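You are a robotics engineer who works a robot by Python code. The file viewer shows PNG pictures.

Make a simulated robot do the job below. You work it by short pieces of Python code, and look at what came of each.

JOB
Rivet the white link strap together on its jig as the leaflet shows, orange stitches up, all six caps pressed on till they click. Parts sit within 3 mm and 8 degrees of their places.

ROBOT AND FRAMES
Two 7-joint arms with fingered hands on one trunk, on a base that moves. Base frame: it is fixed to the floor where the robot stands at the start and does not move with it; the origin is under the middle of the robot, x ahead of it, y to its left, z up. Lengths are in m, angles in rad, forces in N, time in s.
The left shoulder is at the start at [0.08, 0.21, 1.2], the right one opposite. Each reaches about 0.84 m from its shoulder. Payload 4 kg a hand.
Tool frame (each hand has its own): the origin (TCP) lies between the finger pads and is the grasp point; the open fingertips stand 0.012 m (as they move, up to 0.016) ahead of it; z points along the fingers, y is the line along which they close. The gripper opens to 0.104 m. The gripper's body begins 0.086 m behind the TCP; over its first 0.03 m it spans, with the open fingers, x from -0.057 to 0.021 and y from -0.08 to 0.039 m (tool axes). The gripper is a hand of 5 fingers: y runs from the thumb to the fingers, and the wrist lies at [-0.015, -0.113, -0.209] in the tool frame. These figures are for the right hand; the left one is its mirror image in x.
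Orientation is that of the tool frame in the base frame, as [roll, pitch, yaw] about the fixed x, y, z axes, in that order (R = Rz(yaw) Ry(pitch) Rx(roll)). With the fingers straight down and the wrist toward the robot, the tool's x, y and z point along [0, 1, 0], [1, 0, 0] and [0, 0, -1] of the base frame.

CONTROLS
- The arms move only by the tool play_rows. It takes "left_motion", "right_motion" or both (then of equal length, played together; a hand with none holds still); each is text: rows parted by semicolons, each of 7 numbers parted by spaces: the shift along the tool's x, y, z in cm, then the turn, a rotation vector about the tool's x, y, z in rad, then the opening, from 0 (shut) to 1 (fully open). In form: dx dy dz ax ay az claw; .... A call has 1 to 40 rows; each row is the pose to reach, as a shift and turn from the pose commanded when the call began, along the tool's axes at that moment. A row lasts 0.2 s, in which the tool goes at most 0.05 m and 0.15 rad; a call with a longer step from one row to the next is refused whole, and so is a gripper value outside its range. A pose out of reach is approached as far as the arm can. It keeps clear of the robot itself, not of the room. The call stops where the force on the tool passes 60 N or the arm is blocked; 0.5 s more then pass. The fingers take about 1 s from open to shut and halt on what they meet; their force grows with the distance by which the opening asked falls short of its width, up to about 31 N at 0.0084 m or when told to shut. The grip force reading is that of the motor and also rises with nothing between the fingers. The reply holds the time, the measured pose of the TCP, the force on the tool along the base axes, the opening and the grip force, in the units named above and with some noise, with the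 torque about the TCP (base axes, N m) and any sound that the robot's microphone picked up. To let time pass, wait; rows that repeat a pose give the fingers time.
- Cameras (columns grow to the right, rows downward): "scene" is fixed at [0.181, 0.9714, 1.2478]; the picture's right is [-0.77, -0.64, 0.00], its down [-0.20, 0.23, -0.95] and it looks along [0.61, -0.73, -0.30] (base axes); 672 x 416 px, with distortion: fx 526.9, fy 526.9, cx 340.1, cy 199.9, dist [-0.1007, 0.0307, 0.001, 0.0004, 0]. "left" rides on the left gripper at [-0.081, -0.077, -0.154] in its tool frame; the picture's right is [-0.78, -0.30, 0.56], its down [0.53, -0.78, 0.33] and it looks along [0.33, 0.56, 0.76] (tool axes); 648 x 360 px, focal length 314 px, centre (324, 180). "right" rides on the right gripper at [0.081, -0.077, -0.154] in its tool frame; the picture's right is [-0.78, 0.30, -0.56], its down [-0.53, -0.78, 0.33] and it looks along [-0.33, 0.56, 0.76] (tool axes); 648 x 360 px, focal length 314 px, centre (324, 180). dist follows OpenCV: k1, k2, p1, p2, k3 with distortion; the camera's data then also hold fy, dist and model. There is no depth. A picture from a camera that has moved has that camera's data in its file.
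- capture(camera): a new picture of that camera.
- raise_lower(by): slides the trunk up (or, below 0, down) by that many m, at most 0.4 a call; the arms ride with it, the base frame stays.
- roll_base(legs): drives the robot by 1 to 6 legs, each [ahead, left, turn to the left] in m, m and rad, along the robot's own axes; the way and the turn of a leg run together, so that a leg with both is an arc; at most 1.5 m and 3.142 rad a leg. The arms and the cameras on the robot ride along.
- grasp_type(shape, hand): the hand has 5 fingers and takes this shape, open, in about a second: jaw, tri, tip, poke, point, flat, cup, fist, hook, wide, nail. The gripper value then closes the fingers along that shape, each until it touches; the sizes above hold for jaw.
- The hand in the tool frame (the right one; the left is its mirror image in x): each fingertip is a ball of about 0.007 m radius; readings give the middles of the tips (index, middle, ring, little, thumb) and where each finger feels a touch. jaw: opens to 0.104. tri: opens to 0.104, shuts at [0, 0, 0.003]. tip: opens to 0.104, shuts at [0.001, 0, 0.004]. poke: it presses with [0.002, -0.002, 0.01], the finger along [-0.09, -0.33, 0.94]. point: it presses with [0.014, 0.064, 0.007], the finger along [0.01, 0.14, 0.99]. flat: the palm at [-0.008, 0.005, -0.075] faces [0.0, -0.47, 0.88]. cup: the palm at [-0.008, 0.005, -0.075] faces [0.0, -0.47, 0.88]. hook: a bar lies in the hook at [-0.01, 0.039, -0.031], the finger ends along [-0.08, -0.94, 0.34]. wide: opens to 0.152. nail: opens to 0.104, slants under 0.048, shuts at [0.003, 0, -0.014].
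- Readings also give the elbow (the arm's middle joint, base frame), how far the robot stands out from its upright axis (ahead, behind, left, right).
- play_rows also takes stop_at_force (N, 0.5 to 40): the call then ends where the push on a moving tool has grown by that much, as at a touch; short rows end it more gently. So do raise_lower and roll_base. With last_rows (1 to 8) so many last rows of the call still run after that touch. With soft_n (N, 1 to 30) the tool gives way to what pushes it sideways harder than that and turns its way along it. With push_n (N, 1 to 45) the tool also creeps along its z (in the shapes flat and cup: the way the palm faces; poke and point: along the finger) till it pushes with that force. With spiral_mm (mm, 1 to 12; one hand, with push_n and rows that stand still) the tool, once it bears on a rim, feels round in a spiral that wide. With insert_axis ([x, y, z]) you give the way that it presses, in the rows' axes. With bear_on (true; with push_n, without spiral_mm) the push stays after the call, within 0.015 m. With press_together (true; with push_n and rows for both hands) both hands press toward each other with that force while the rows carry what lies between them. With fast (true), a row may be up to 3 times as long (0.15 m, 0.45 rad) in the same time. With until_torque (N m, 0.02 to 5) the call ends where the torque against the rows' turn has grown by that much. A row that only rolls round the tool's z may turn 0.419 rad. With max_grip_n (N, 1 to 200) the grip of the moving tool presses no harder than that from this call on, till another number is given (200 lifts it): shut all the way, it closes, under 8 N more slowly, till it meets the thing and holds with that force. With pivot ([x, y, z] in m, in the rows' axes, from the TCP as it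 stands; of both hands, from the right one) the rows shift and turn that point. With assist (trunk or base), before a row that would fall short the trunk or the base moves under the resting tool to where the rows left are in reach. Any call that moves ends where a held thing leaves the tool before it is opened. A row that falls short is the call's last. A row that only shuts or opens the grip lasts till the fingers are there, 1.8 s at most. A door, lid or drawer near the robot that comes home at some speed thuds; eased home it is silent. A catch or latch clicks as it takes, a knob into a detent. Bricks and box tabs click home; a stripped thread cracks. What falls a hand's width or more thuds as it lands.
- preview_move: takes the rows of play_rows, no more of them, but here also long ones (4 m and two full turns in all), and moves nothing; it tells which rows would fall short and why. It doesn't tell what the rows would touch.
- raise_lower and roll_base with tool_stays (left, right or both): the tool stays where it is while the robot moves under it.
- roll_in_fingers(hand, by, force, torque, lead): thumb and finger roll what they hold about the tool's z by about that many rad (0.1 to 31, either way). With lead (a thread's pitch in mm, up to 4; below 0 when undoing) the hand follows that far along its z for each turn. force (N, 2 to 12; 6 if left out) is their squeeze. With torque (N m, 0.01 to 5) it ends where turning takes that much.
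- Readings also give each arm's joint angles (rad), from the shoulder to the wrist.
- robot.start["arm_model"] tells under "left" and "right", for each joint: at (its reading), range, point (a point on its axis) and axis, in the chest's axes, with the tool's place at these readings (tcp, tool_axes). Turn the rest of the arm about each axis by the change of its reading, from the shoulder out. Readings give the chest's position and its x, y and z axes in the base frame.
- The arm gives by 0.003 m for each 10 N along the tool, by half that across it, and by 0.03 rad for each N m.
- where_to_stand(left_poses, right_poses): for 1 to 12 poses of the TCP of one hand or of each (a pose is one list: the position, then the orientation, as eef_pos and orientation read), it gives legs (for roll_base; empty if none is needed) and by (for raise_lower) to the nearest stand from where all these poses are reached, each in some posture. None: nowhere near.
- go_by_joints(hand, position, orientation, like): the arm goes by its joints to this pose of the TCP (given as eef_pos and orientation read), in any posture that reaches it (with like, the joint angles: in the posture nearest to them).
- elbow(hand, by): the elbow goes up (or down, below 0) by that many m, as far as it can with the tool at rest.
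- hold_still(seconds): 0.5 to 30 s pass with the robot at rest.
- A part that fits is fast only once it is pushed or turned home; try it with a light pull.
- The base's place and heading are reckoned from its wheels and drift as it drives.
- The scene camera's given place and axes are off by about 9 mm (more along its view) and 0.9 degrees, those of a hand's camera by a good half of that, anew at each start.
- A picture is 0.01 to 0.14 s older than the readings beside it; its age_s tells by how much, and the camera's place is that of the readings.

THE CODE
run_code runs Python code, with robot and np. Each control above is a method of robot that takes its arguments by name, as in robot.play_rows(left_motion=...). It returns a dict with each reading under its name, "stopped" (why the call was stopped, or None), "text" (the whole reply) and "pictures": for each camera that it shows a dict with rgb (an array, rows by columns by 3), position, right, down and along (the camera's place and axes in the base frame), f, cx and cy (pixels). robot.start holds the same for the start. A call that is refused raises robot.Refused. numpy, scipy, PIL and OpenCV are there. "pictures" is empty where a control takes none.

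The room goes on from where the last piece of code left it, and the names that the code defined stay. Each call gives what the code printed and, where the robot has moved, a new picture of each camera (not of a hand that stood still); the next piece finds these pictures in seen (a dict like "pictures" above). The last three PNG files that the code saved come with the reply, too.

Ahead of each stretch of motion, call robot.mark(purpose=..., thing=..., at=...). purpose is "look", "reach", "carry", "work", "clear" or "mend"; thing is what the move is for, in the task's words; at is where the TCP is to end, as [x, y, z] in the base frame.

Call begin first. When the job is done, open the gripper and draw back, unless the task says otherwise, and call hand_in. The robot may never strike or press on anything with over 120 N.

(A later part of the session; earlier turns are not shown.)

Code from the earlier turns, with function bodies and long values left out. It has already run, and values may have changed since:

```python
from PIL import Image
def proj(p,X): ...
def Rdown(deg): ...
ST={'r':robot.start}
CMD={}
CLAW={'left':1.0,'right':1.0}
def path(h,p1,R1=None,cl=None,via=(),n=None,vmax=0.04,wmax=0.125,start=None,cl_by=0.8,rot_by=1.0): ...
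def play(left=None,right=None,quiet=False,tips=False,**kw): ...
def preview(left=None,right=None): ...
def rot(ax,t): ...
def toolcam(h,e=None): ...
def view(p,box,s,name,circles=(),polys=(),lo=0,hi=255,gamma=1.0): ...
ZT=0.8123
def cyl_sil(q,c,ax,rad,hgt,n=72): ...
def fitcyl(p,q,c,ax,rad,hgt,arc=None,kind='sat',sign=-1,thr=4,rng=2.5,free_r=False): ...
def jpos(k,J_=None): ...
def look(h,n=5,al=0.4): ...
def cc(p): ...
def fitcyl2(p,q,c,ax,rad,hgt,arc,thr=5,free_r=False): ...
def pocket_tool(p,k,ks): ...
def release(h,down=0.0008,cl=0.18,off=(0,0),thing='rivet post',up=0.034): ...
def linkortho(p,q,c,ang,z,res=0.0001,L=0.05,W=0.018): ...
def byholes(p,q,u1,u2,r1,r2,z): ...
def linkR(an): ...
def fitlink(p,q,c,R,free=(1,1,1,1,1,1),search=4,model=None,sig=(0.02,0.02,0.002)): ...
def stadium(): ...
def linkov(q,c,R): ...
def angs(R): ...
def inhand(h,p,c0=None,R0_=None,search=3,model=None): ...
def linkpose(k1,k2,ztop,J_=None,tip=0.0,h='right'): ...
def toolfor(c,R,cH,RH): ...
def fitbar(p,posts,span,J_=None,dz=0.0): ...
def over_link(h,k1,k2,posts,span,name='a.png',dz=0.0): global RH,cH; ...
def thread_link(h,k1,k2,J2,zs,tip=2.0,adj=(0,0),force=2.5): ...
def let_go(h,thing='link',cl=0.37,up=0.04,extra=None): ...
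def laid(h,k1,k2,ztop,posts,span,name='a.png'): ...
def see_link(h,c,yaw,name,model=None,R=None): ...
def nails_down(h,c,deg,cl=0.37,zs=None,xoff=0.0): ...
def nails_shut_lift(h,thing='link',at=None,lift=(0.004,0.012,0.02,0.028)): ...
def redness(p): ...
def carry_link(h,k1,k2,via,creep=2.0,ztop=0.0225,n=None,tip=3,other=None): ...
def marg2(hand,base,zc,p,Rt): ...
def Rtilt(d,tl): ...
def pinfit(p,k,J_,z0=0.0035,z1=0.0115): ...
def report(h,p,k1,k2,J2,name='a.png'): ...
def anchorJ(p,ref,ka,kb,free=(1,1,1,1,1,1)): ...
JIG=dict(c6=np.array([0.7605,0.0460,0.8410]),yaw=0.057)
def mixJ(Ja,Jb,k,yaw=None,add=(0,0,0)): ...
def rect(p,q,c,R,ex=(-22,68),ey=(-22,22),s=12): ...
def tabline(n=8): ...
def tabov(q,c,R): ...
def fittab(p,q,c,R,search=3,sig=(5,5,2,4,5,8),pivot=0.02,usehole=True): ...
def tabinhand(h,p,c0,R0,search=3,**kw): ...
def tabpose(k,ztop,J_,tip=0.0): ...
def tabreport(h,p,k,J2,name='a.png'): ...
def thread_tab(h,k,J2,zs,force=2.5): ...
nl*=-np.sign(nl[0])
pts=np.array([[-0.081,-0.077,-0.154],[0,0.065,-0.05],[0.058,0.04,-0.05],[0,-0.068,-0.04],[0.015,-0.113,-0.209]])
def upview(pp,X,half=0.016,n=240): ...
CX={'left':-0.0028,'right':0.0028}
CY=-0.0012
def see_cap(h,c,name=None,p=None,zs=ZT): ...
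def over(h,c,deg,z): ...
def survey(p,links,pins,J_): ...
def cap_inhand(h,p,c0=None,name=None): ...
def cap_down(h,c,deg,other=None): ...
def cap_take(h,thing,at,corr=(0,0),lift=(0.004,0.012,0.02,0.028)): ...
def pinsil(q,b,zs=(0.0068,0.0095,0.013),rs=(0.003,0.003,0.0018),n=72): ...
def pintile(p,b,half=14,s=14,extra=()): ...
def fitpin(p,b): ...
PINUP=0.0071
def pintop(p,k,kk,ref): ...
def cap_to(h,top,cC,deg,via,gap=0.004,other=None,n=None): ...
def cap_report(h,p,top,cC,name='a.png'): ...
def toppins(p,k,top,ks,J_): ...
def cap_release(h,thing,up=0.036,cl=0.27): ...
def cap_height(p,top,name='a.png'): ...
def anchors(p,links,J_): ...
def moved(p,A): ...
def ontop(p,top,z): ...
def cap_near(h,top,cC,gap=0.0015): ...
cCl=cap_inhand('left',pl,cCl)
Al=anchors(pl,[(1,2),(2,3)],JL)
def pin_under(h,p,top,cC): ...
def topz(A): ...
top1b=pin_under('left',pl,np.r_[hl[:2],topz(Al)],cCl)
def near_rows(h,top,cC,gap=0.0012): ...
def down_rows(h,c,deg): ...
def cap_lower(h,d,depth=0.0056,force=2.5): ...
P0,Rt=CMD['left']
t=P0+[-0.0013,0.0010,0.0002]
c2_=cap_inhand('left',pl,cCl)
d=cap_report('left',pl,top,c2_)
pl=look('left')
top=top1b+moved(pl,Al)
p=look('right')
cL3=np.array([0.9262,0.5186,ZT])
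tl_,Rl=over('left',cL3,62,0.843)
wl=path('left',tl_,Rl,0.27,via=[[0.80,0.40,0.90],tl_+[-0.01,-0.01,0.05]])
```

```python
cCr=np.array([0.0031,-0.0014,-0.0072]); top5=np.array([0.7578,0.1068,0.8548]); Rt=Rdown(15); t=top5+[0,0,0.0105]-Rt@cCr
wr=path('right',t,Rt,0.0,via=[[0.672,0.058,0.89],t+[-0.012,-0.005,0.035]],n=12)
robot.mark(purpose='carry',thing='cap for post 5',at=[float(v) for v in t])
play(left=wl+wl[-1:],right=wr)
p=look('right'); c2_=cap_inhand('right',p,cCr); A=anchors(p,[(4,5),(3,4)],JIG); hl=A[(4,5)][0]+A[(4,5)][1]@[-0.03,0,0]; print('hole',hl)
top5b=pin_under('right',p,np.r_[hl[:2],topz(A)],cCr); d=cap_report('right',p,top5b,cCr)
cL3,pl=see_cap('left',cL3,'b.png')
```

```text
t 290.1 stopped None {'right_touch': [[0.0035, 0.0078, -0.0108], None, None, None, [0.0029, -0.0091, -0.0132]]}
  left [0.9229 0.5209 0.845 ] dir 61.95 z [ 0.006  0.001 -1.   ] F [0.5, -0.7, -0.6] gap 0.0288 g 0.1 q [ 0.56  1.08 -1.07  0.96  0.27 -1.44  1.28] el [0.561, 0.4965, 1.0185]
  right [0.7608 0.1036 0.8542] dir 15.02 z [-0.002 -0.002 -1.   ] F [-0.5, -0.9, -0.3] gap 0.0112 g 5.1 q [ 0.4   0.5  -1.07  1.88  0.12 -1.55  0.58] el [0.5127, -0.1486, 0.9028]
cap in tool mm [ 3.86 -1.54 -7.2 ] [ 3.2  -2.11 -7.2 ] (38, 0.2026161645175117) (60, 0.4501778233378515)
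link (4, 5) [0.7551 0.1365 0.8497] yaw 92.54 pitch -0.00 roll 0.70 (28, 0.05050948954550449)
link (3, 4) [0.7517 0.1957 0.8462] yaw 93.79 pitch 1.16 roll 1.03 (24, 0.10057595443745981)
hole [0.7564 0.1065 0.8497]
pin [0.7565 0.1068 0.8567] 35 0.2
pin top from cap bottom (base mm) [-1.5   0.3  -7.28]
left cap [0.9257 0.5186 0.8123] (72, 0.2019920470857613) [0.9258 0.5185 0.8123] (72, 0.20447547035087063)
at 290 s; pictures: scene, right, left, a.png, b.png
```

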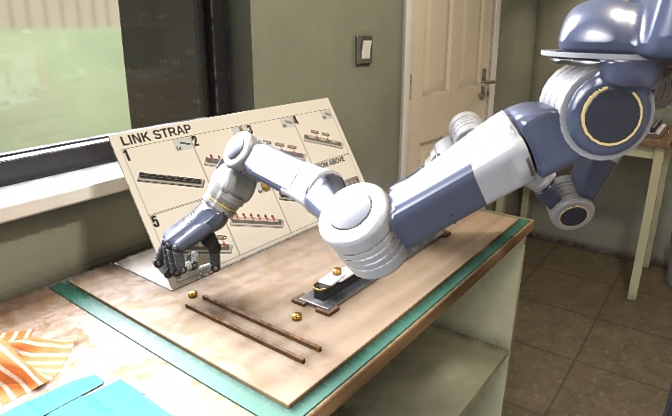

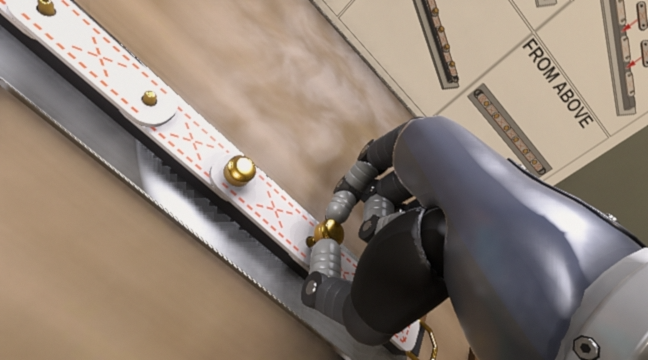

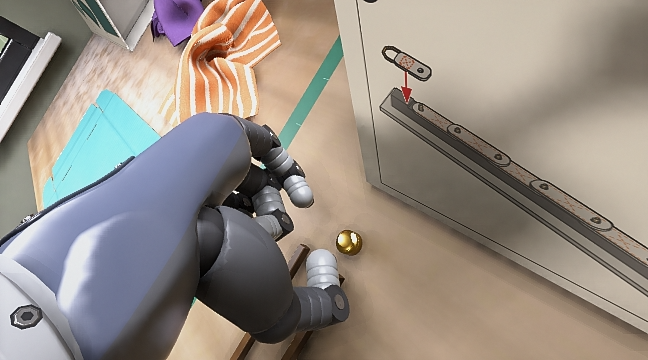

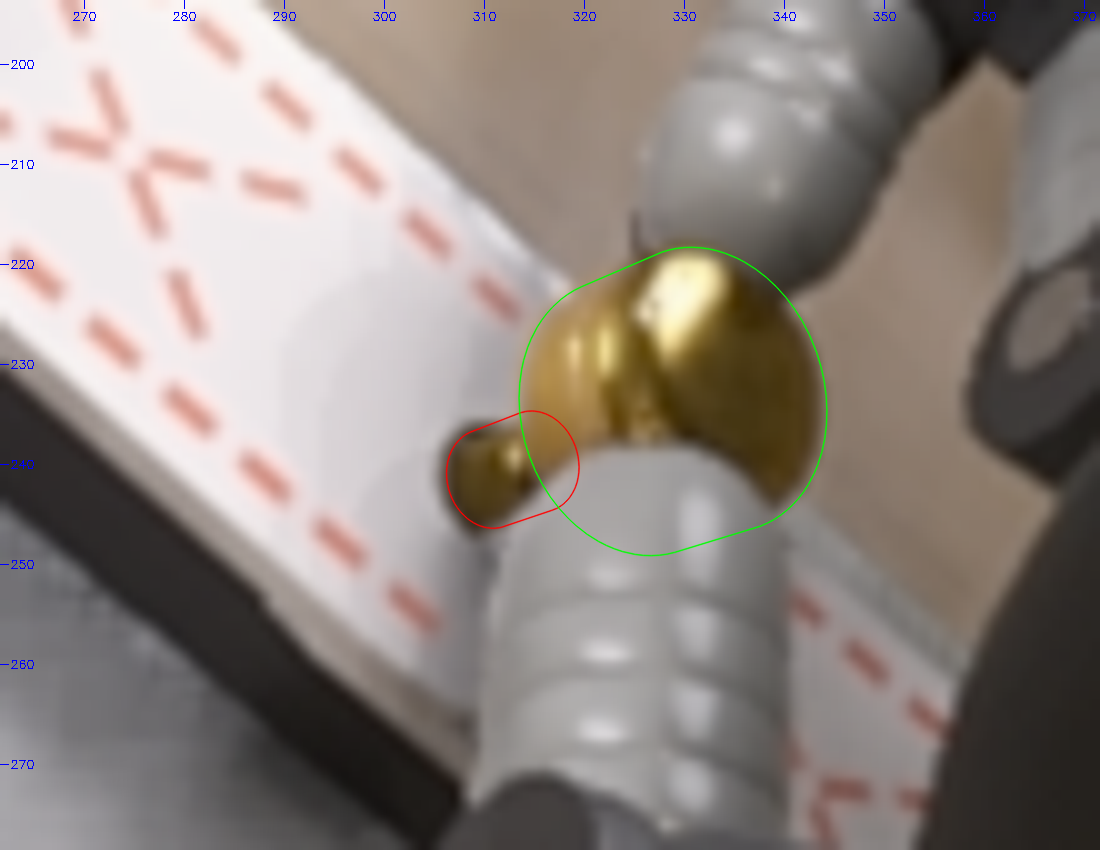

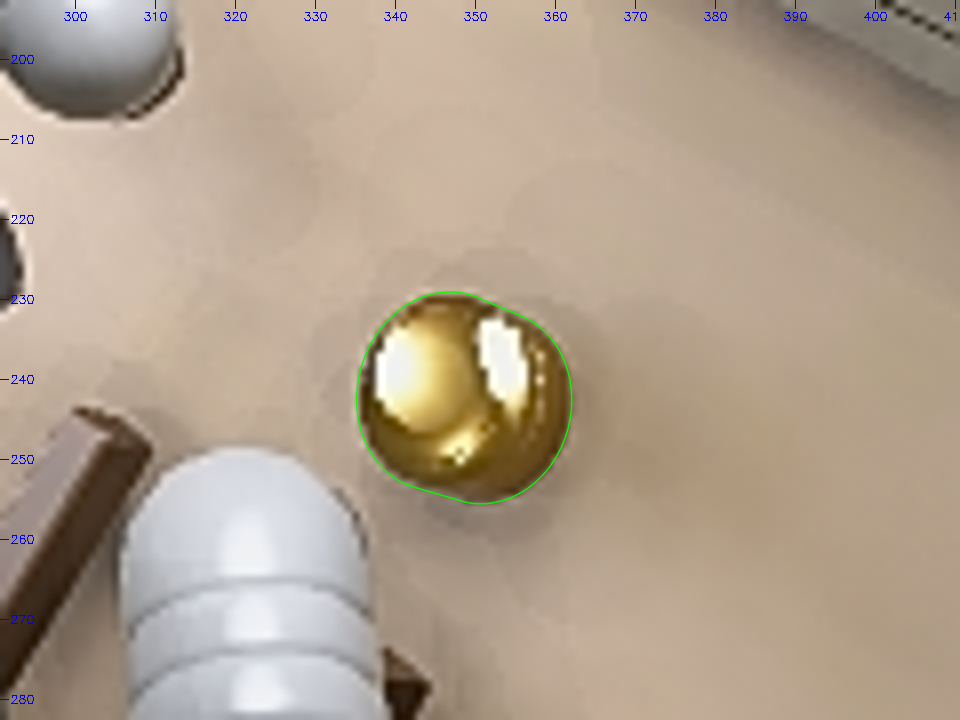

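```python
cCr=np.array([0.0032,-0.0016,-0.0072])
play(left=down_rows('left',cL3,62),right=near_rows('right',top5b,cCr,gap=0.0012))
p=look('right'); c2_=cap_inhand('right',p,cCr); top=top5b+moved(p,A); d=cap_report('right',p,top,cCr)
pl=look('left'); cl_=cap_inhand('left',pl,[CX['left'],CY,CMD['left'][0][2]-ZT],'b.png')
```

```text
step [-1.29  0.26 -6.08]
t 291.4 stopped None {'right_touch': [[0.0036, 0.0073, -0.0105], None, None, None, [0.0016, -0.0091, -0.0125]]}
  left [0.9252 0.5245 0.8074] dir 61.89 z [ 0.001  0.002 -1.   ] F [-1.3, -0.2, -0.2] gap 0.0288 g 0.1 q [ 0.55  1.04 -1.1   0.88  0.26 -1.35  1.31] el [0.5605, 0.4893, 1.0151]
  right [0.7579 0.1032 0.8492] dir 15.02 z [-0.002 -0.002 -1.   ] F [0.9, 0.2, 0.5] gap 0.0111 g 5.2 q [ 0.42  0.48 -1.1   1.88  0.1  -1.53  0.58] el [0.5068, -0.153, 0.9043]
cap in tool mm [ 3.75 -1.73 -7.2 ] [ 3.12 -2.19 -7.2 ] (47, 0.2574946896504784) (59, 0.4835807383284682)
anchors moved [[0.92, -0.24, -1.58], [0.56, -0.33, -0.98]]
pin top from cap bottom (base mm) [ 0.8  -0.1  -1.94]
cap in tool mm [-1.9  -2.83 -4.73] [-1.96 -2.85 -4.73] (71, 0.20904004062345433) (70, 0.19693331265391706)
at 291 s; pictures: scene, right, left, a.png, b.png
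```

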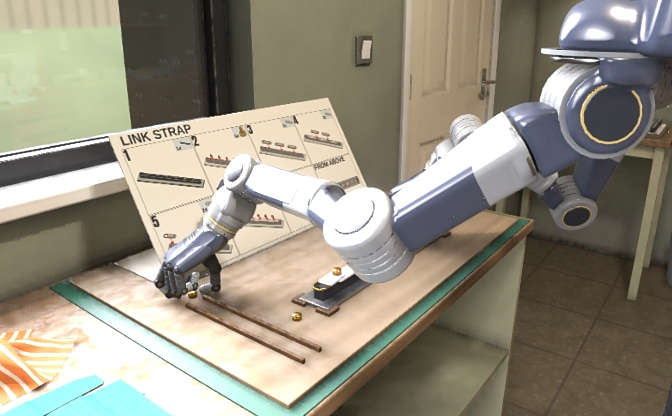

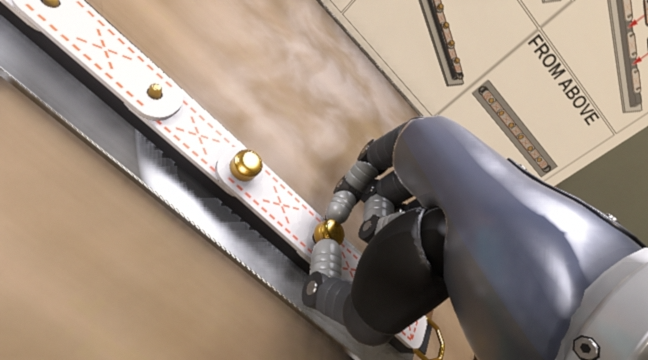

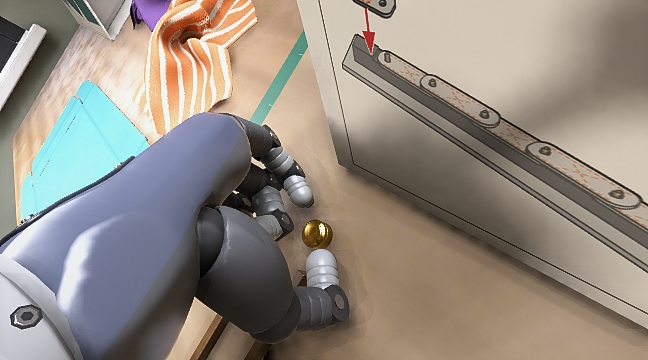

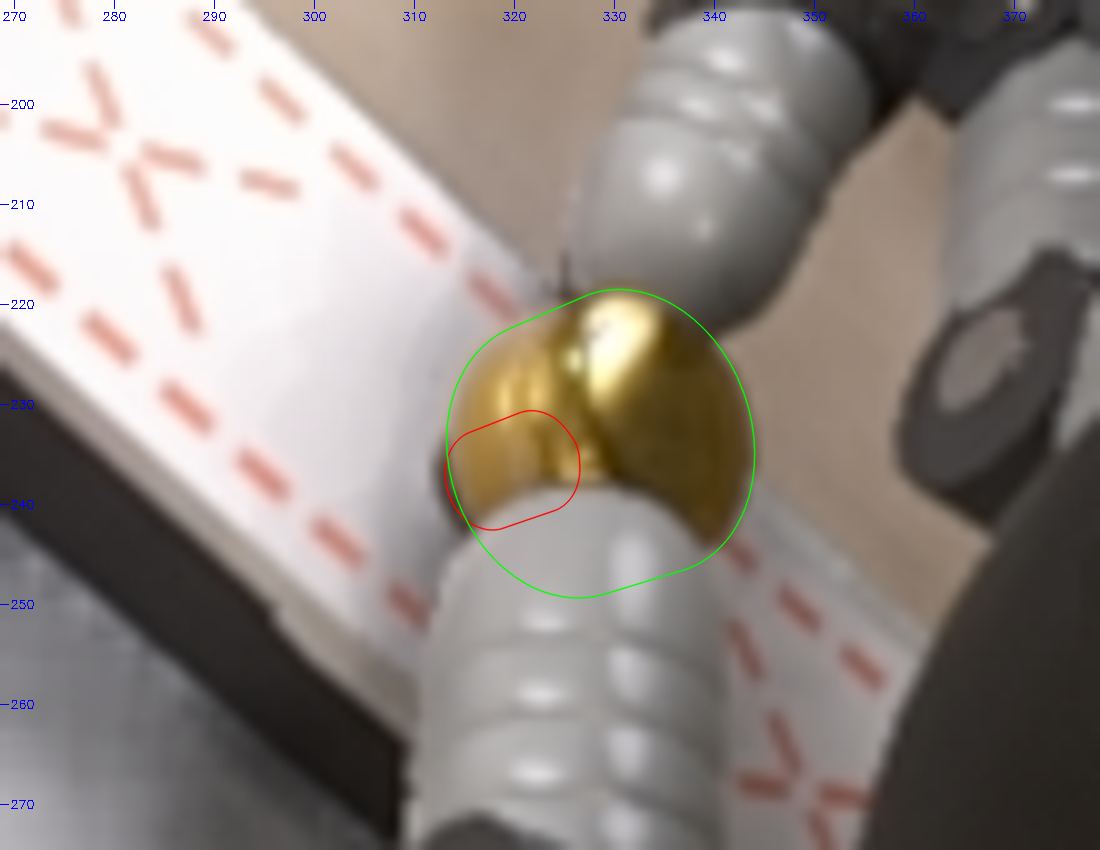

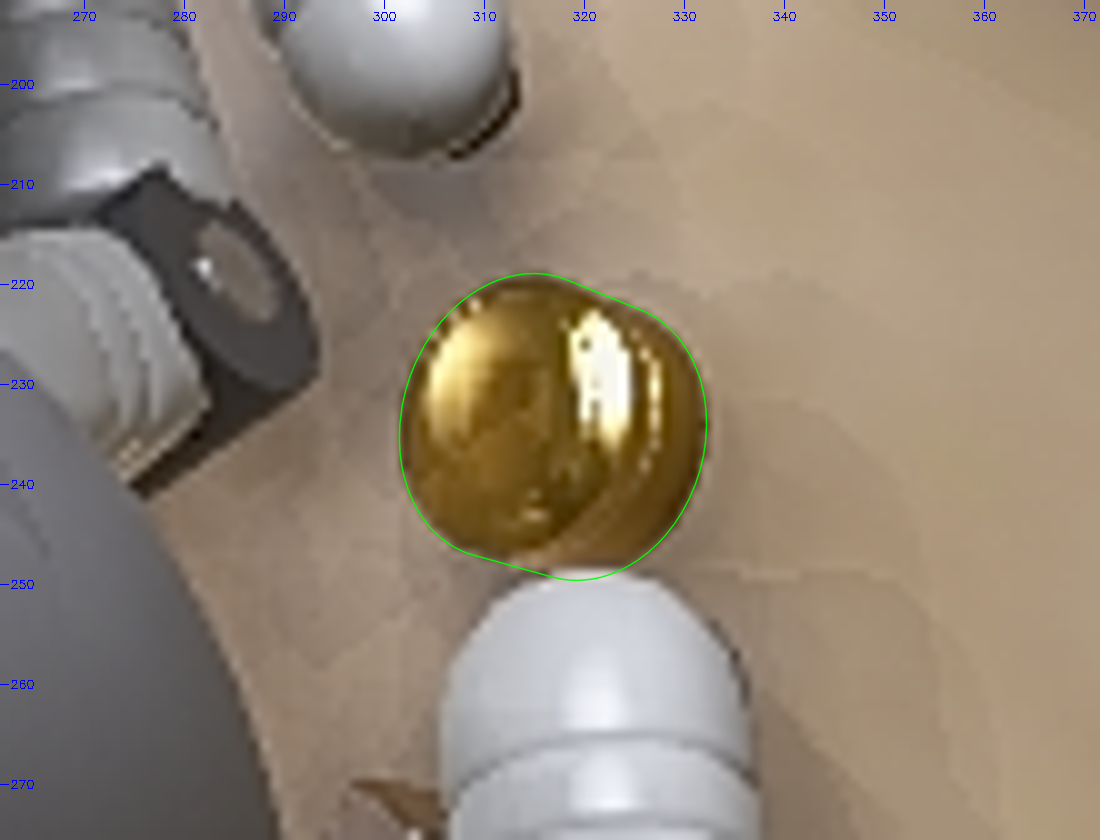

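```python
r=cap_lower('right',np.array([0.0005,0.0001,-0.0019]))
p=look('right'); c2_=cap_inhand('right',p,cCr); top=top5b+moved(p,A); d=cap_report('right',p,top,c2_)
```

```text
t 292.9 stopped None {'right_touch': [[0.0024, 0.0078, -0.0093], None, None, None, [0.0017, -0.0087, -0.0116]]}
  right [0.7589 0.105  0.8426] dir 15.02 z [-0.002 -0.002 -1.   ] F [-1.1, -0.3, 1.3] gap 0.0113 g 5.2 q [ 0.43  0.47 -1.11  1.87  0.09 -1.51  0.58] el [0.5001, -0.151, 0.9014]
    [[0.0019, 0.0121, -0.0145], [-0.0083, -0.0023, -0.0568], [-0.0252, -0.0038, -0.0633], [-0.0361, -0.006, -0.0685], [0.0015, -0.0152, -0.0152]]
went down 7.5 of 7.5 mm
cap in tool mm [ 2.56 -1.23 -7.2 ] [ 2.67 -2.14 -7.2 ] (47, 0.3700574521788148) (58, 0.49189425575146933)
anchors moved [[0.76, -0.24, -1.79], [0.71, -0.25, -1.73]]
pin top from cap bottom (base mm) [0.24 0.08 4.86]
at 293 s; pictures: scene, right, a.png
```

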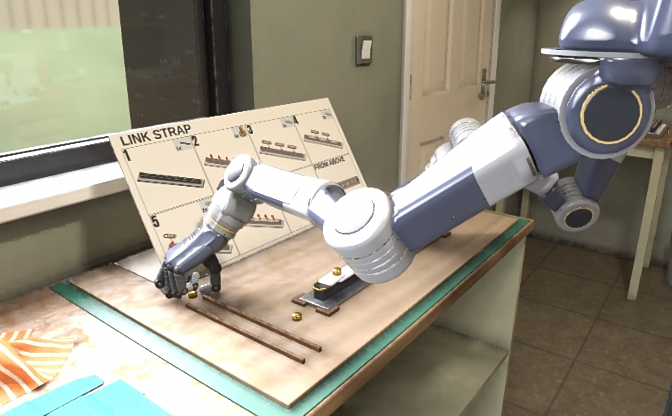

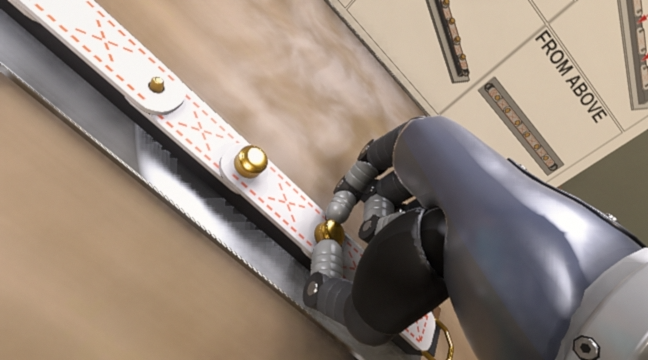

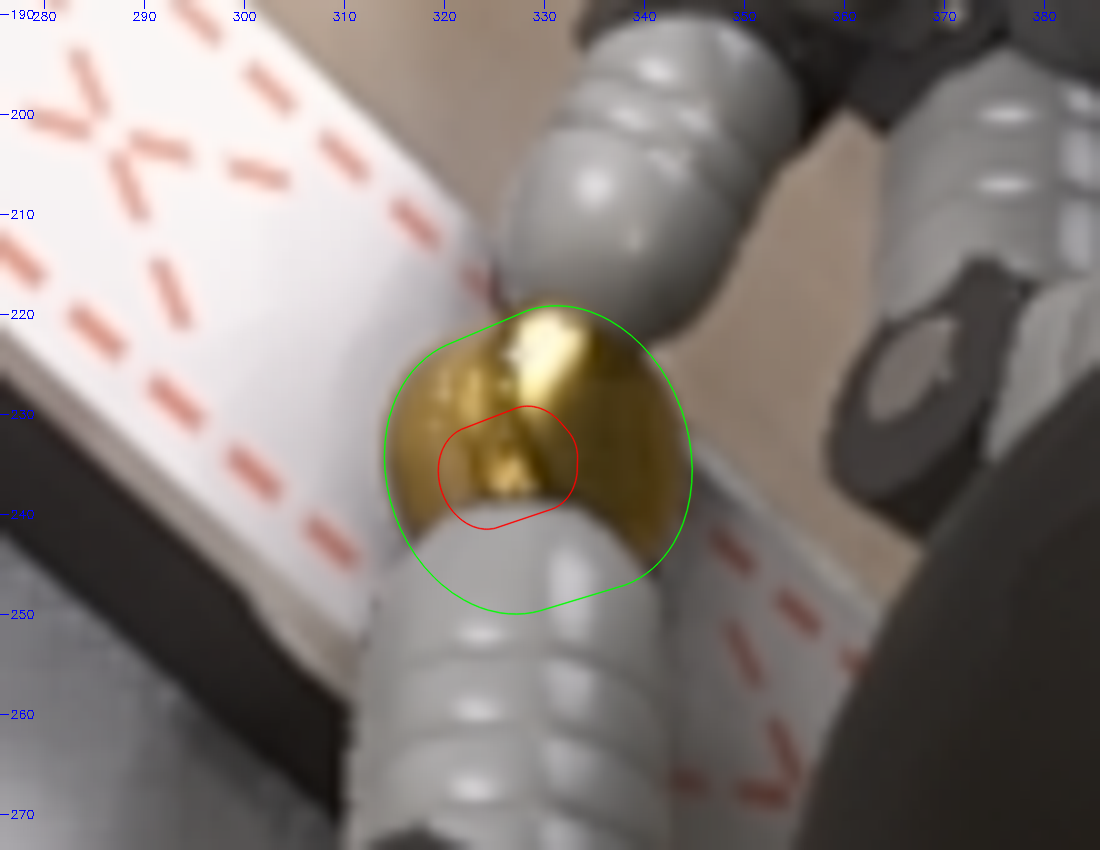

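```python
cap_release('right','cap on post 5',up=0.046)
p=look('right'); top=top5b+moved(p,A); c5c=cap_height(p,top); pC5=p
robot.mark(purpose='reach',thing='caps to press on posts 4 to 6',at=[0.76,0.106,0.87])
r=robot.grasp_type(shape='poke',hand='right'); ST['r']=r; CLAW['right']=1.0; print({k:r[k] for k in r if k.startswith('right')})
p=look('right'); Image.fromarray(np.asarray(p['rgb']).astype(np.uint8)).resize((1296,720),Image.BICUBIC).save('b.png')
robot.mark(purpose='reach',thing='cap for post 2',at=[0.925,0.522,0.805])
ok=cap_take('left','cap for post 2',jpos(2)+[0,0,0.002],corr=(0.0008,-0.0013),lift=(0.004,0.012,0.02))
pl=look('left'); cCl=cap_inhand('left',pl,None,'c.png')
```

```text
t 295.2 stopped None {}
  right [0.7563 0.1039 0.8867] dir 15.02 z [-0.002 -0.002 -1.   ] F [0.0, -0.4, 0.1] gap 0.0285 g 0.0 q [ 0.36  0.58 -1.03  1.93  0.17 -1.65  0.61] el [0.5325, -0.152, 0.9144]
anchors moved [[1.78, 0.69, -0.57], [2.0, 0.68, -0.95]]
cap: gap under it 2.27 mm, sideways 0.10 mm (72, 0.1934883568489621)
{'right_eef_pos': [0.7558, 0.1046, 0.8861], 'right_orientation': [-3.139, 0.001, 1.832], 'right_wrist_force': [0.4, 0.1, 0.3], 'right_wrist_torque': [-0.01, -0.04, 0.01], 'right_finger_gap': 0.0003, 'right_gripper_force': 0.3, 'right_shape': 'poke', 'right_fingertips': [[0.001, 0.0049, 0.0038], [-0.0086, -0.0037, -0.0451], [-0.0244, -0.0071, -0.0482], [-0.038, -0.0089, -0.0553], [0.0113, 0.0025, -0.0382]], 'right_joint angles': [0.356, 0.579, -1.028, 1.93, 0.173, -1.655, 0.609], 'right_elbow': [0.533, -0.1503, 0.9151]}
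t 298.3 stopped None {'left_touch': [[-0.0058, 0.017, -0.007], None, None, None, None]}
  left [0.9233 0.5215 0.8055] dir 62.01 z [ 0.004  0.001 -1.   ] F [-0.5, 0.6, 4.4] gap 0.0278 g 0.1 q [ 0.55  1.03 -1.11  0.88  0.25 -1.34  1.32] el [0.5598, 0.4875, 1.0098]
t 299.4 stopped None {'left_touch': [[-0.0035, 0.0102, -0.0112], None, None, None, [-0.0033, -0.0099, -0.0153]]}
  left [0.9228 0.5217 0.805 ] dir 61.95 z [-0.    -0.001 -1.   ] F [-0.6, 1.1, 0.9] gap 0.0135 g 5.0 q [ 0.55  1.03 -1.1   0.88  0.25 -1.35  1.32] el [0.5598, 0.4875, 1.0098]
    [[-0.003, 0.0121, -0.0144], [0.0081, -0.0038, -0.0476], [0.0257, -0.007, -0.0559], [0.0363, -0.0084, -0.0629], [-0.0034, -0.0162, -0.0143]]
t 300.4 stopped None {'left_touch': [[-0.0027, 0.0081, -0.0132], None, None, None, [-0.0032, -0.009, -0.0144]]}
  left [0.923  0.5206 0.8243] dir 61.95 z [-0.    -0.001 -1.   ] F [-0.1, -1.1, -0.1] gap 0.0106 g 5.1 q [ 0.55  1.05 -1.09  0.92  0.26 -1.4   1.3 ] el [0.5615, 0.4918, 1.0178]
    [[-0.0046, 0.0123, -0.0128], [0.0077, -0.0038, -0.0564], [0.0246, -0.0057, -0.0631], [0.0356, -0.0067, -0.0684], [-0.0023, -0.0154, -0.0149]]
cap in tool mm [-3.16 -1.9  -7.2 ] [-3.25 -1.86 -7.2 ] (54, 0.445675384268519) (63, 0.30597771464210716)
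at 300 s; pictures: scene, right, left, a.png, b.png, c.png
```

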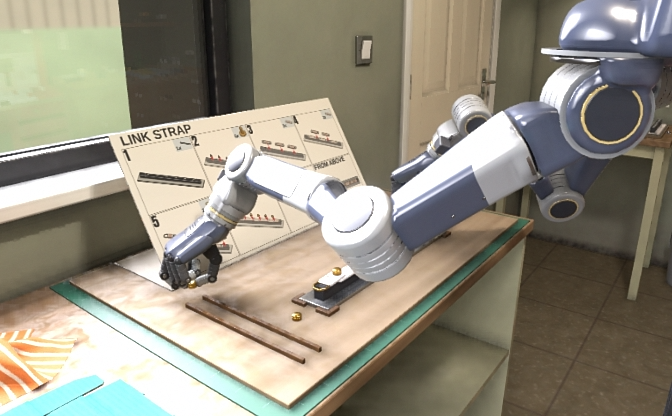

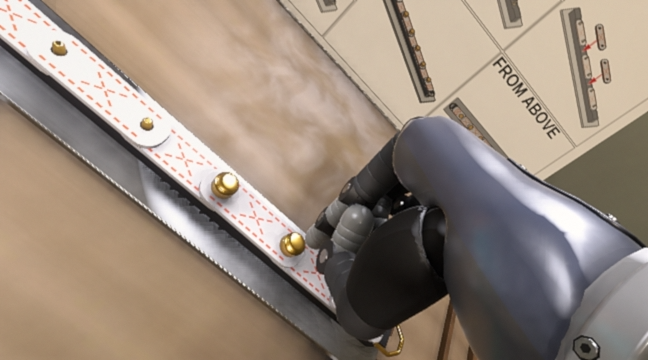

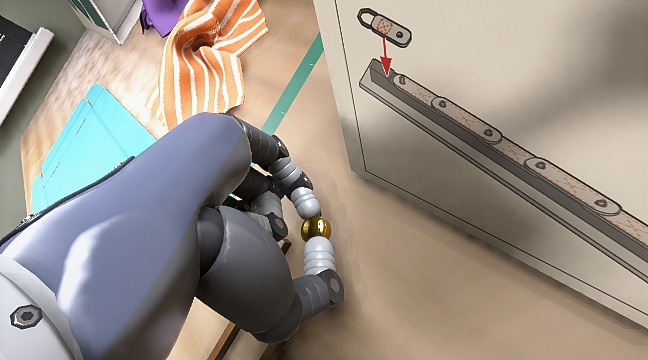

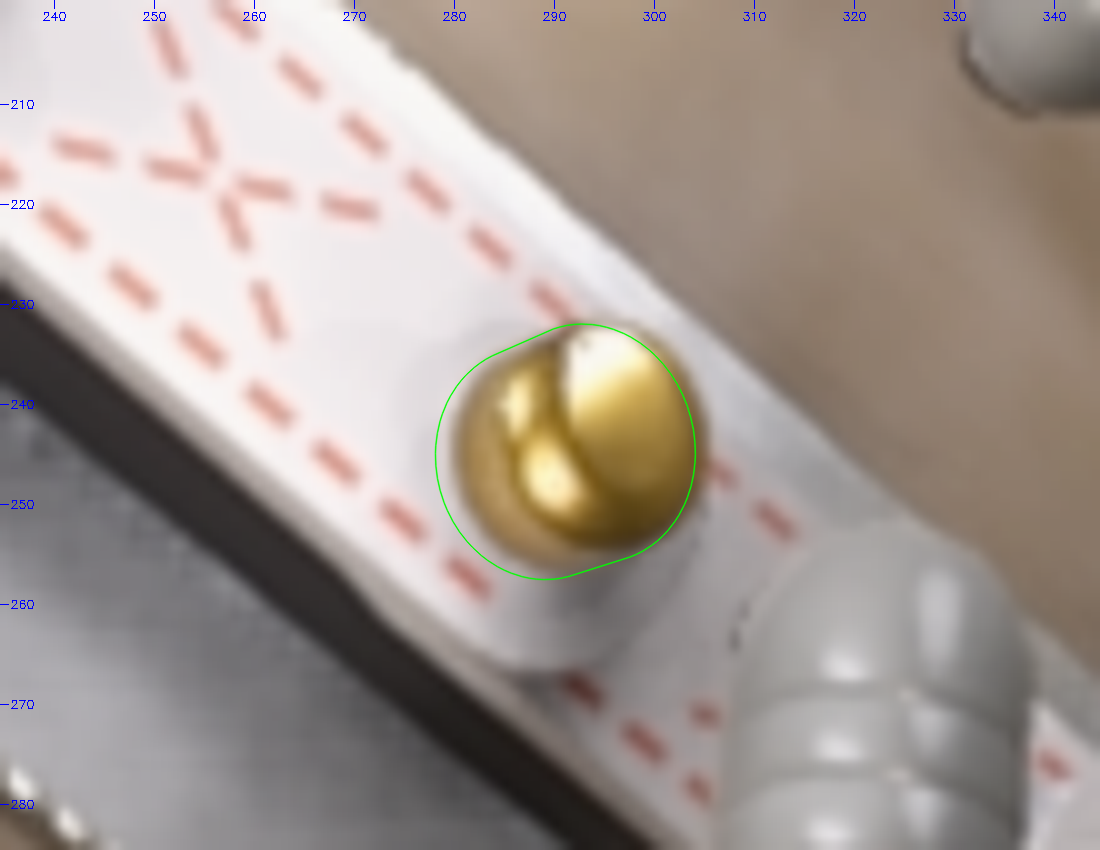

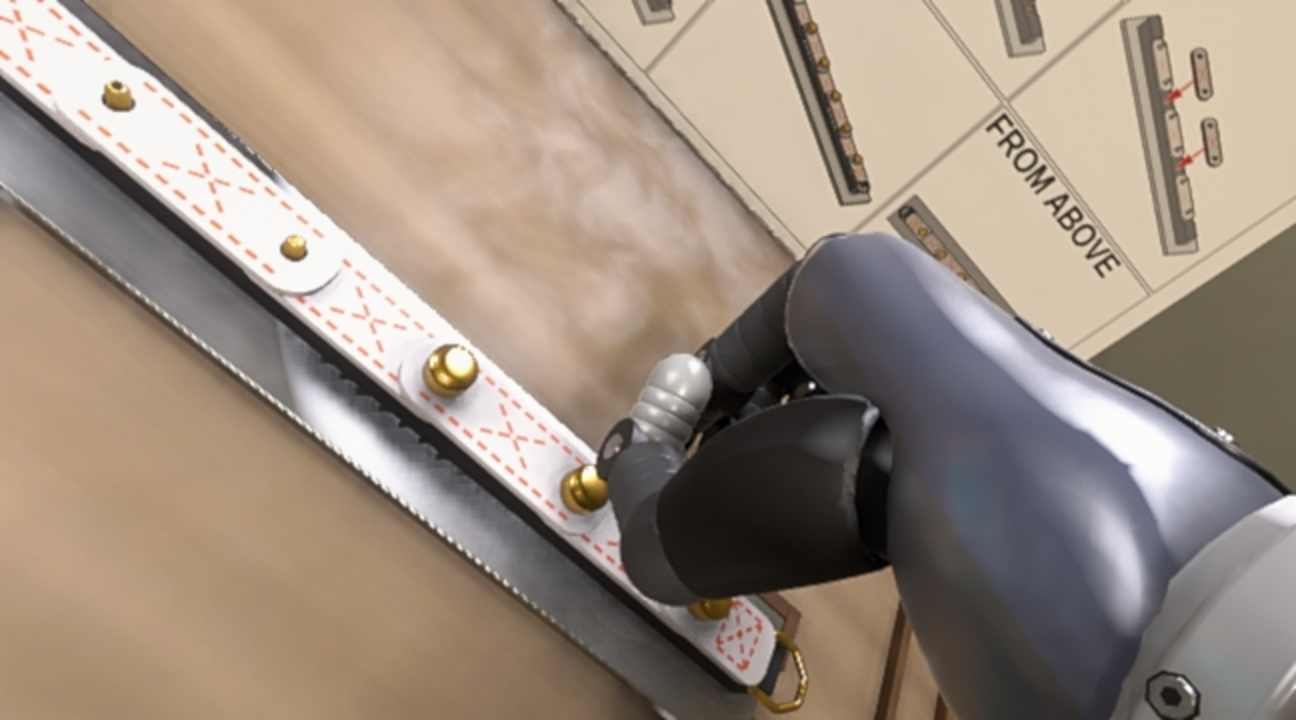

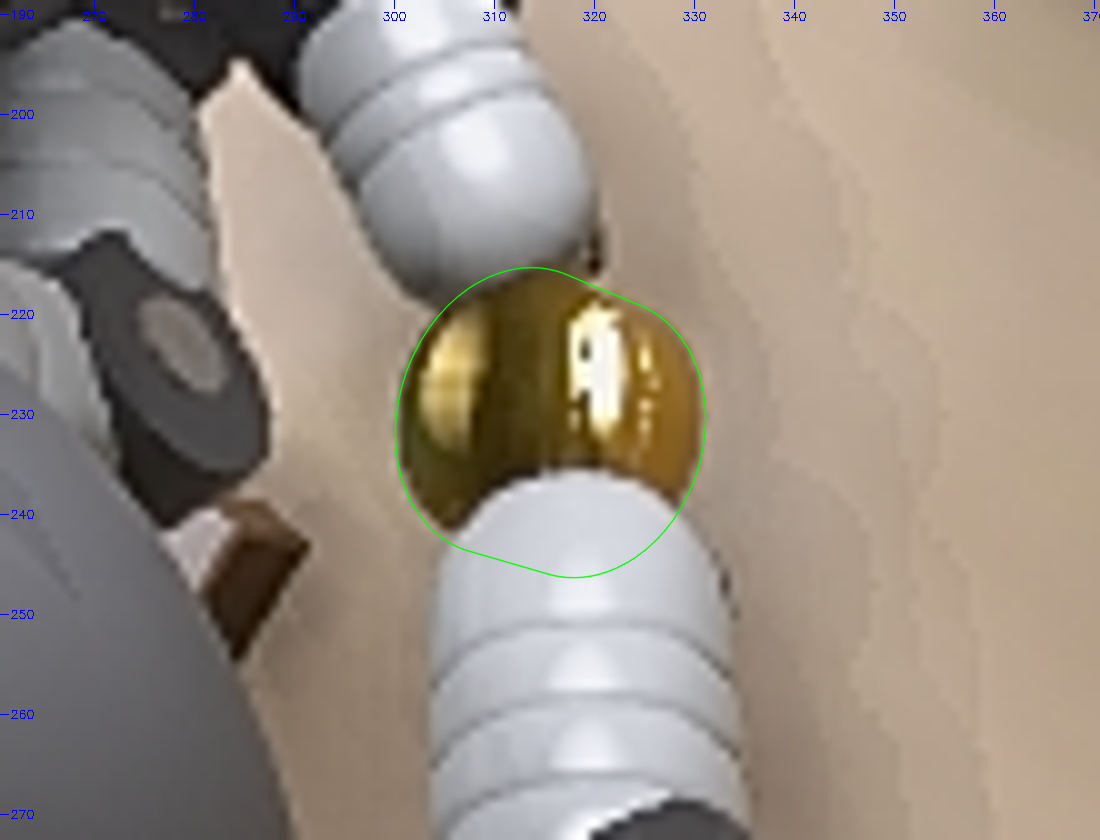

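```python
r=ST['r']; print(r['right_fingertips'],r['right_finger_gap'])
def Rpoke(h,deg):
    f=np.array([-0.09 if h=='right' else 0.09,-0.33,0.94]); f/=np.linalg.norm(f); ax=np.cross(f,[0,0,1.]); return Rdown(deg)@rot(ax/np.linalg.norm(ax),np.arccos(f[2]))
BALL={'right':np.array([0.0024,0.0004,0.0036]),'left':np.array([-0.0024,0.0004,0.0036])}
p=look('right'); A=anchors(p,[(4,5),(3,4),(2,3)],JIG); zt_=topz(A)
def capxy(p,guess,zl,gap=0.0023):
    q=cc(p); o=fitcyl(p,q,[guess[0],guess[1],zl+gap],[0,0,1],0.008,0.0075,rng=4); o=fitcyl(p,q,o[0],[0,0,1],0.008,0.0075,rng=2); o=fitcyl2(p,q,o[0],[0,0,1],0.008,0.0075,(0,359)); print('cap',o[0],o[2:4]); return o[0]
CAPAT={}
CAPAT[4]=capxy(p,A[(4,5)][0]+A[(4,5)][1]@[0.03,0,0],zt_-PINUP); CAPAT[5]=capxy(p,A[(4,5)][0]+A[(4,5)][1]@[-0.03,0,0],zt_-PINUP)
CAPH=0.0095
Rp=Rpoke('right',15); t=CAPAT[4]+[0,0,CAPH+0.007+0.006]-Rp@BALL['right']
w=path('right',t,Rp,CLAW['right'],via=[t+[0,-0.01,0.018]]); print(t,len(w),preview(right=w+[(t-[0,0,0.02],Rp,1.0)]))
view(p,(200,150,400,300),6,'a.png',polys=[(proj(toolcam('right'),BALL['right']+0.007*np.c_[np.cos(np.linspace(0,6.3,40)),np.sin(np.linspace(0,6.3,40)),np.zeros(40)]@np.array([toolcam('right')['right'],toolcam('right')['down'],toolcam('right')['along']])),(255,0,0))],gamma=0.7)
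```

```text
[[0.0037, -0.0006, 0.0034], [-0.0087, -0.004, -0.0471], [-0.0243, -0.0071, -0.0551], [-0.0362, -0.0088, -0.0615], [0.0062, -0.0024, -0.0413]] 0.0003
link (4, 5) [0.7555 0.1374 0.8476] yaw 92.48 pitch -0.28 roll 0.90 (28, 0.04456954667992363)
link (3, 4) [0.7524 0.1966 0.8435] yaw 93.78 pitch 1.62 roll 0.81 (24, 0.11014023381237337)
link (2, 3) [0.7485 0.2559 0.8463] yaw 93.73 pitch 0.37 roll 0.30 (30, 0.03465053050649658)
cap [0.7543 0.167  0.8492] (72, 0.19628356518074452)
cap [0.7573 0.1076 0.8492] (72, 0.19633539470508105)
[0.7535 0.164  0.8748] 4 every row is in reach
right fingertips at the last pose, as now bent (base frame): [[0.754, 0.168, 0.853], [0.74, 0.147, 0.898], [0.739, 0.13, 0.903], [0.738, 0.116, 0.908], [0.738, 0.163, 0.894]]
at 300 s; pictures: scene, a.png
```

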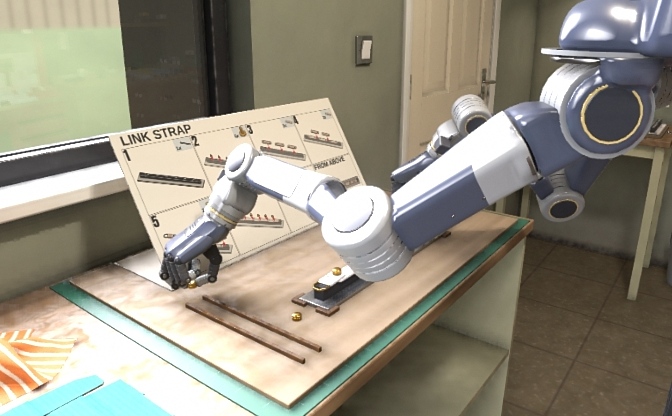

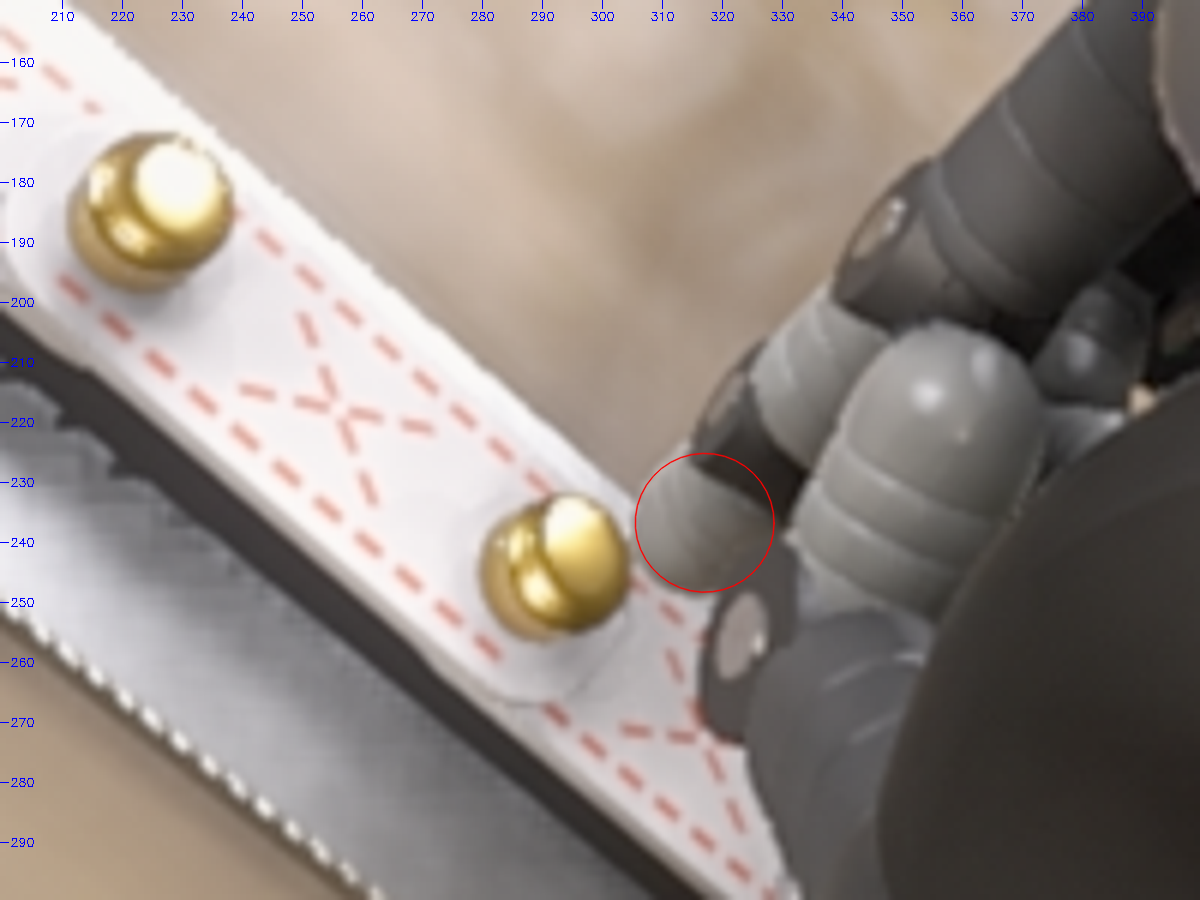

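```python
robot.mark(purpose='reach',thing='cap on post 4',at=[float(v) for v in t])
w=path('right',t,Rp,CLAW['right'],via=[t+[0,-0.01,0.018]],n=6)
play(right=w+w[-1:],tips=True)
def aim(h,k,links,J_,name='a.png',gap=0.0023):
    p=look(h); A=anchors(p,links,J_); zl=topz(A)-PINUP; kk=[x for x in links if k in x][0]; hl=A[kk][0]+A[kk][1]@[0.03 if k==kk[0] else -0.03,0,0]
    c=capxy(p,hl,zl,gap); P0,Rt=CMD[h]; b=P0+Rt@BALL[h]; d=c+[0,0,CAPH+0.007]-b; print('hole',hl,'cap top from fingertip (mm)',(d*1000).round(1))
    q=cc(p); s0=cyl_sil(q,c,[0,0,1],0.008,0.0075)[0]; uv=s0.mean(0); view(p,(uv[0]-60,uv[1]-50,uv[0]+60,uv[1]+40),9,name,polys=[(np.vstack([s0,s0[:1]]),(0,255,0))],gamma=0.8); return p,A,c,d
p,A,c,d=aim('right',4,[(3,4),(2,3)],JIG)
```

```text
t 302.2 stopped None {'left_touch': [[-0.0029, 0.0081, -0.0129], None, None, None, [-0.0032, -0.0089, -0.0143]]}
  right [0.7548 0.165  0.8771] dir 14.00 z [ 0.296  0.175 -0.939] F [-0.3, 0.6, 0.1] gap 0.0003 g 0.0 q [ 0.43  0.3  -1.24  1.96 -0.27 -1.22  0.74] el [0.4586, -0.1357, 0.8843]
    [[0.0037, -0.0006, 0.0034], [-0.0087, -0.004, -0.0471], [-0.0243, -0.0071, -0.0551], [-0.0362, -0.0088, -0.0615], [0.0062, -0.0024, -0.0413]]
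link (3, 4) [0.7505 0.1953 0.8441] yaw 93.62 pitch 0.35 roll 0.62 (23, 0.11101666165308188)
link (2, 3) [0.7473 0.2542 0.8466] yaw 93.63 pitch 0.06 roll 0.23 (30, 0.032700806775665114)
cap [0.7526 0.1658 0.8493] (72, 0.44828028343562465)
hole [0.7524 0.1654 0.8439] cap top from fingertip (mm) [-2.5 -1.7 -6.7]
at 302 s; pictures: scene, right, a.png
```

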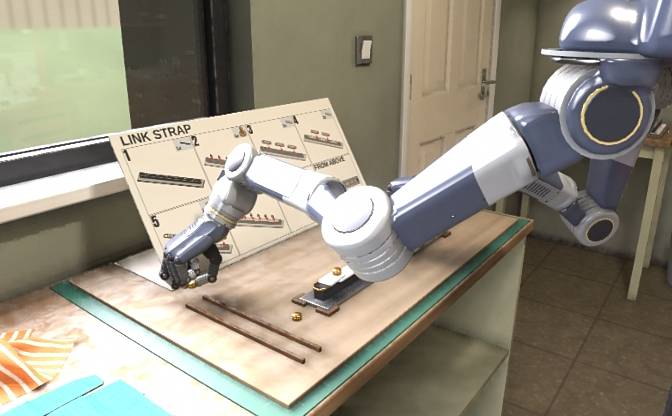

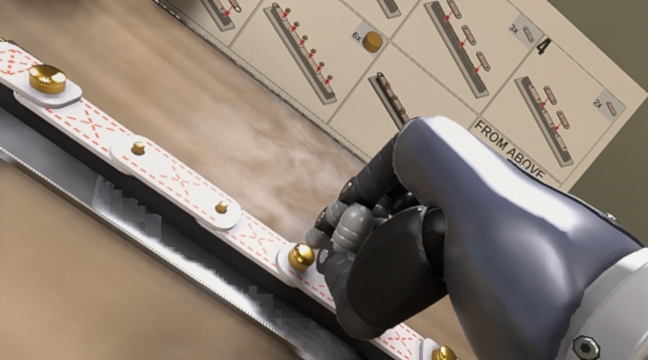

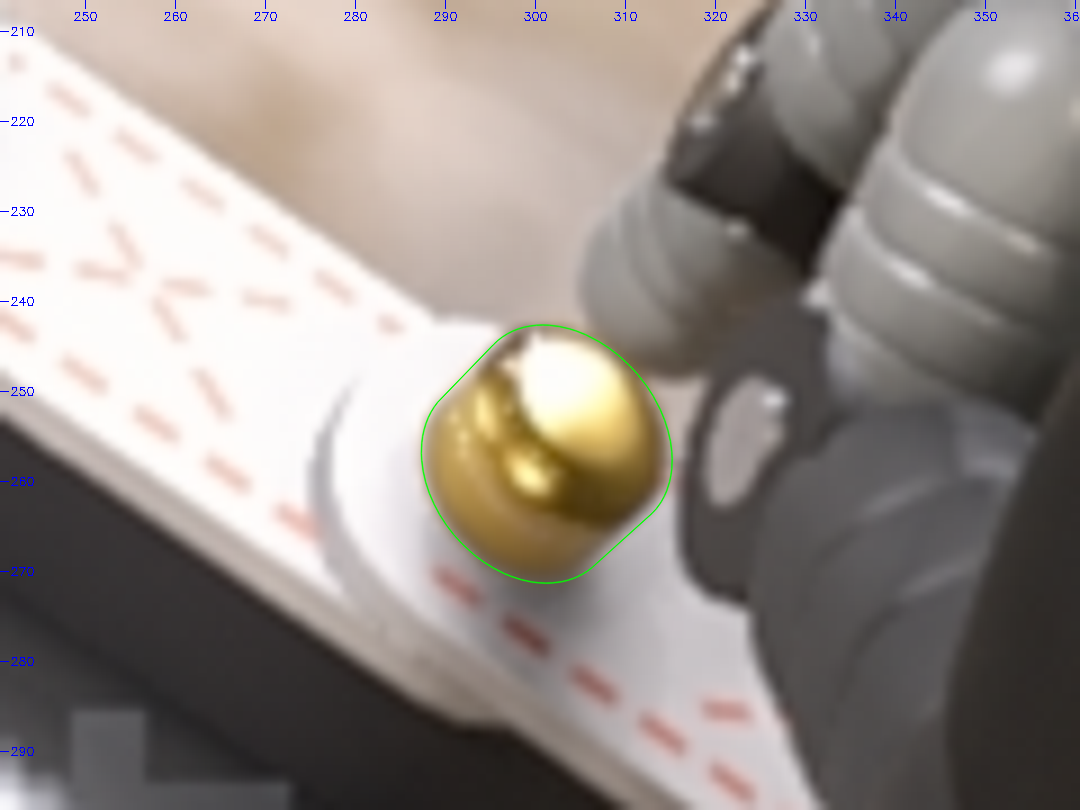

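```python
def heard(r): return [l for l in r['text'].split('\n') if any(s in l.lower() for s in ('sound','click','hear','snap','micro','push','thud','crack'))]
def press(h,k,d,F=20,n=8):
    P0,Rt=CMD[h]; robot.mark(purpose='work',thing='cap on post %d'%k,at=[float(v) for v in P0+d-[0,0,0.002]]); t=P0+d+[0,0,0.001]; cl=CLAW[h]
    play(**{h:[(P0+(t-P0)*[0.8,0.8,0.45],Rt,cl),(t,Rt,cl)]},quiet=True)
    r=play(**{h:[(t,Rt,cl)]*n},push_n=F,tips=True); print(heard(r),r[h+'_wrist_torque']); return r
r=press('right',4,d); print(r['text'])
```

```text
t 304.7 stopped None {'left_touch': [[-0.0025, 0.0067, -0.013], None, None, None, [-0.0033, -0.0087, -0.0154]], 'right_touch': [[0.0006, 0.0036, 0.0099], None, None, None, None]}
  right [0.7509 0.164  0.8665] dir 14.00 z [ 0.312  0.183 -0.932] F [-1.1, -1.6, 18.8] gap 0.0003 g 0.0 q [ 0.5   0.21 -1.28  1.95 -0.32 -1.14  0.7 ] el [0.4329, -0.1292, 0.8757]
    [[0.0021, 0.0008, 0.0034], [-0.0087, -0.004, -0.0471], [-0.0243, -0.0071, -0.0551], [-0.0362, -0.0088, -0.0615], [0.0062, -0.0024, -0.0413]]
['heard: snap'] [0.02, -0.1, 0.04]
time_s: 304.7
left_eef_pos: [0.922, 0.5203, 0.8253]
left_orientation: [-3.141, 0.0, 2.652]
left_wrist_force: [0.5, -0.8, -0.2]
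left_mean force: [0.12, 0.32, -0.05]
left_wrist_torque: [0.0, 0.02, -0.01]
left_finger_gap: 0.0101
left_gripper_force: 4.9
left_shape: nail
left_fingertips: [[-0.0028, 0.0119, -0.0128], [0.0088, -0.0029, -0.0574], [0.0255, -0.0053, -0.0636], [0.0373, -0.0064, -0.0687], [-0.0023, -0.0154, -0.0149]]
left_touch: [[-0.0025, 0.0067, -0.013], -, -, -, [-0.0033, -0.0087, -0.0154]]
left_joint angles: [0.55, 1.054, -1.087, 0.915, 0.262, -1.391, 1.297]
left_elbow: [0.5606, 0.4914, 1.0163]
right_eef_pos: [0.7509, 0.164, 0.8665]
right_orientation: [2.784, -0.096, 1.851]
right_wrist_force: [-1.1, -1.6, 18.8]
right_mean force: [-1.43, -0.49, 14.7]
right_wrist_torque: [0.02, -0.1, 0.04]
right_finger_gap: 0.0003
right_gripper_force: 0.0
right_shape: poke
right_fingertips: [[0.0021, 0.0008, 0.0034], [-0.0087, -0.004, -0.0471], [-0.0243, -0.0071, -0.0551], [-0.0362, -0.0088, -0.0615], [0.0062, -0.0024, -0.0413]]
right_touch: [[0.0006, 0.0036, 0.0099], -, -, -, -]
right_joint angles: [0.496, 0.208, -1.276, 1.948, -0.323, -1.14, 0.703]
right_elbow: [0.4329, -0.1292, 0.8757]
right joints allow a turn about the tool's z of: [1.222, -4.363]
trunk travel left (down, up): [-0.548, 0.292]
robot x, y, heading: [0.2944, 0.1145, 0.065]
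stands out: [0.69, 0.27, 0.433, 0.322]
chest position: [0.2953, 0.1159, 1.1719]
chest axes: [[0.998, 0.0624, -0.0005], [-0.0624, 0.998, -0.0005], [0.0005, 0.0005, 1.0]]
heard: snap
at 305 s; pictures: scene, right
```

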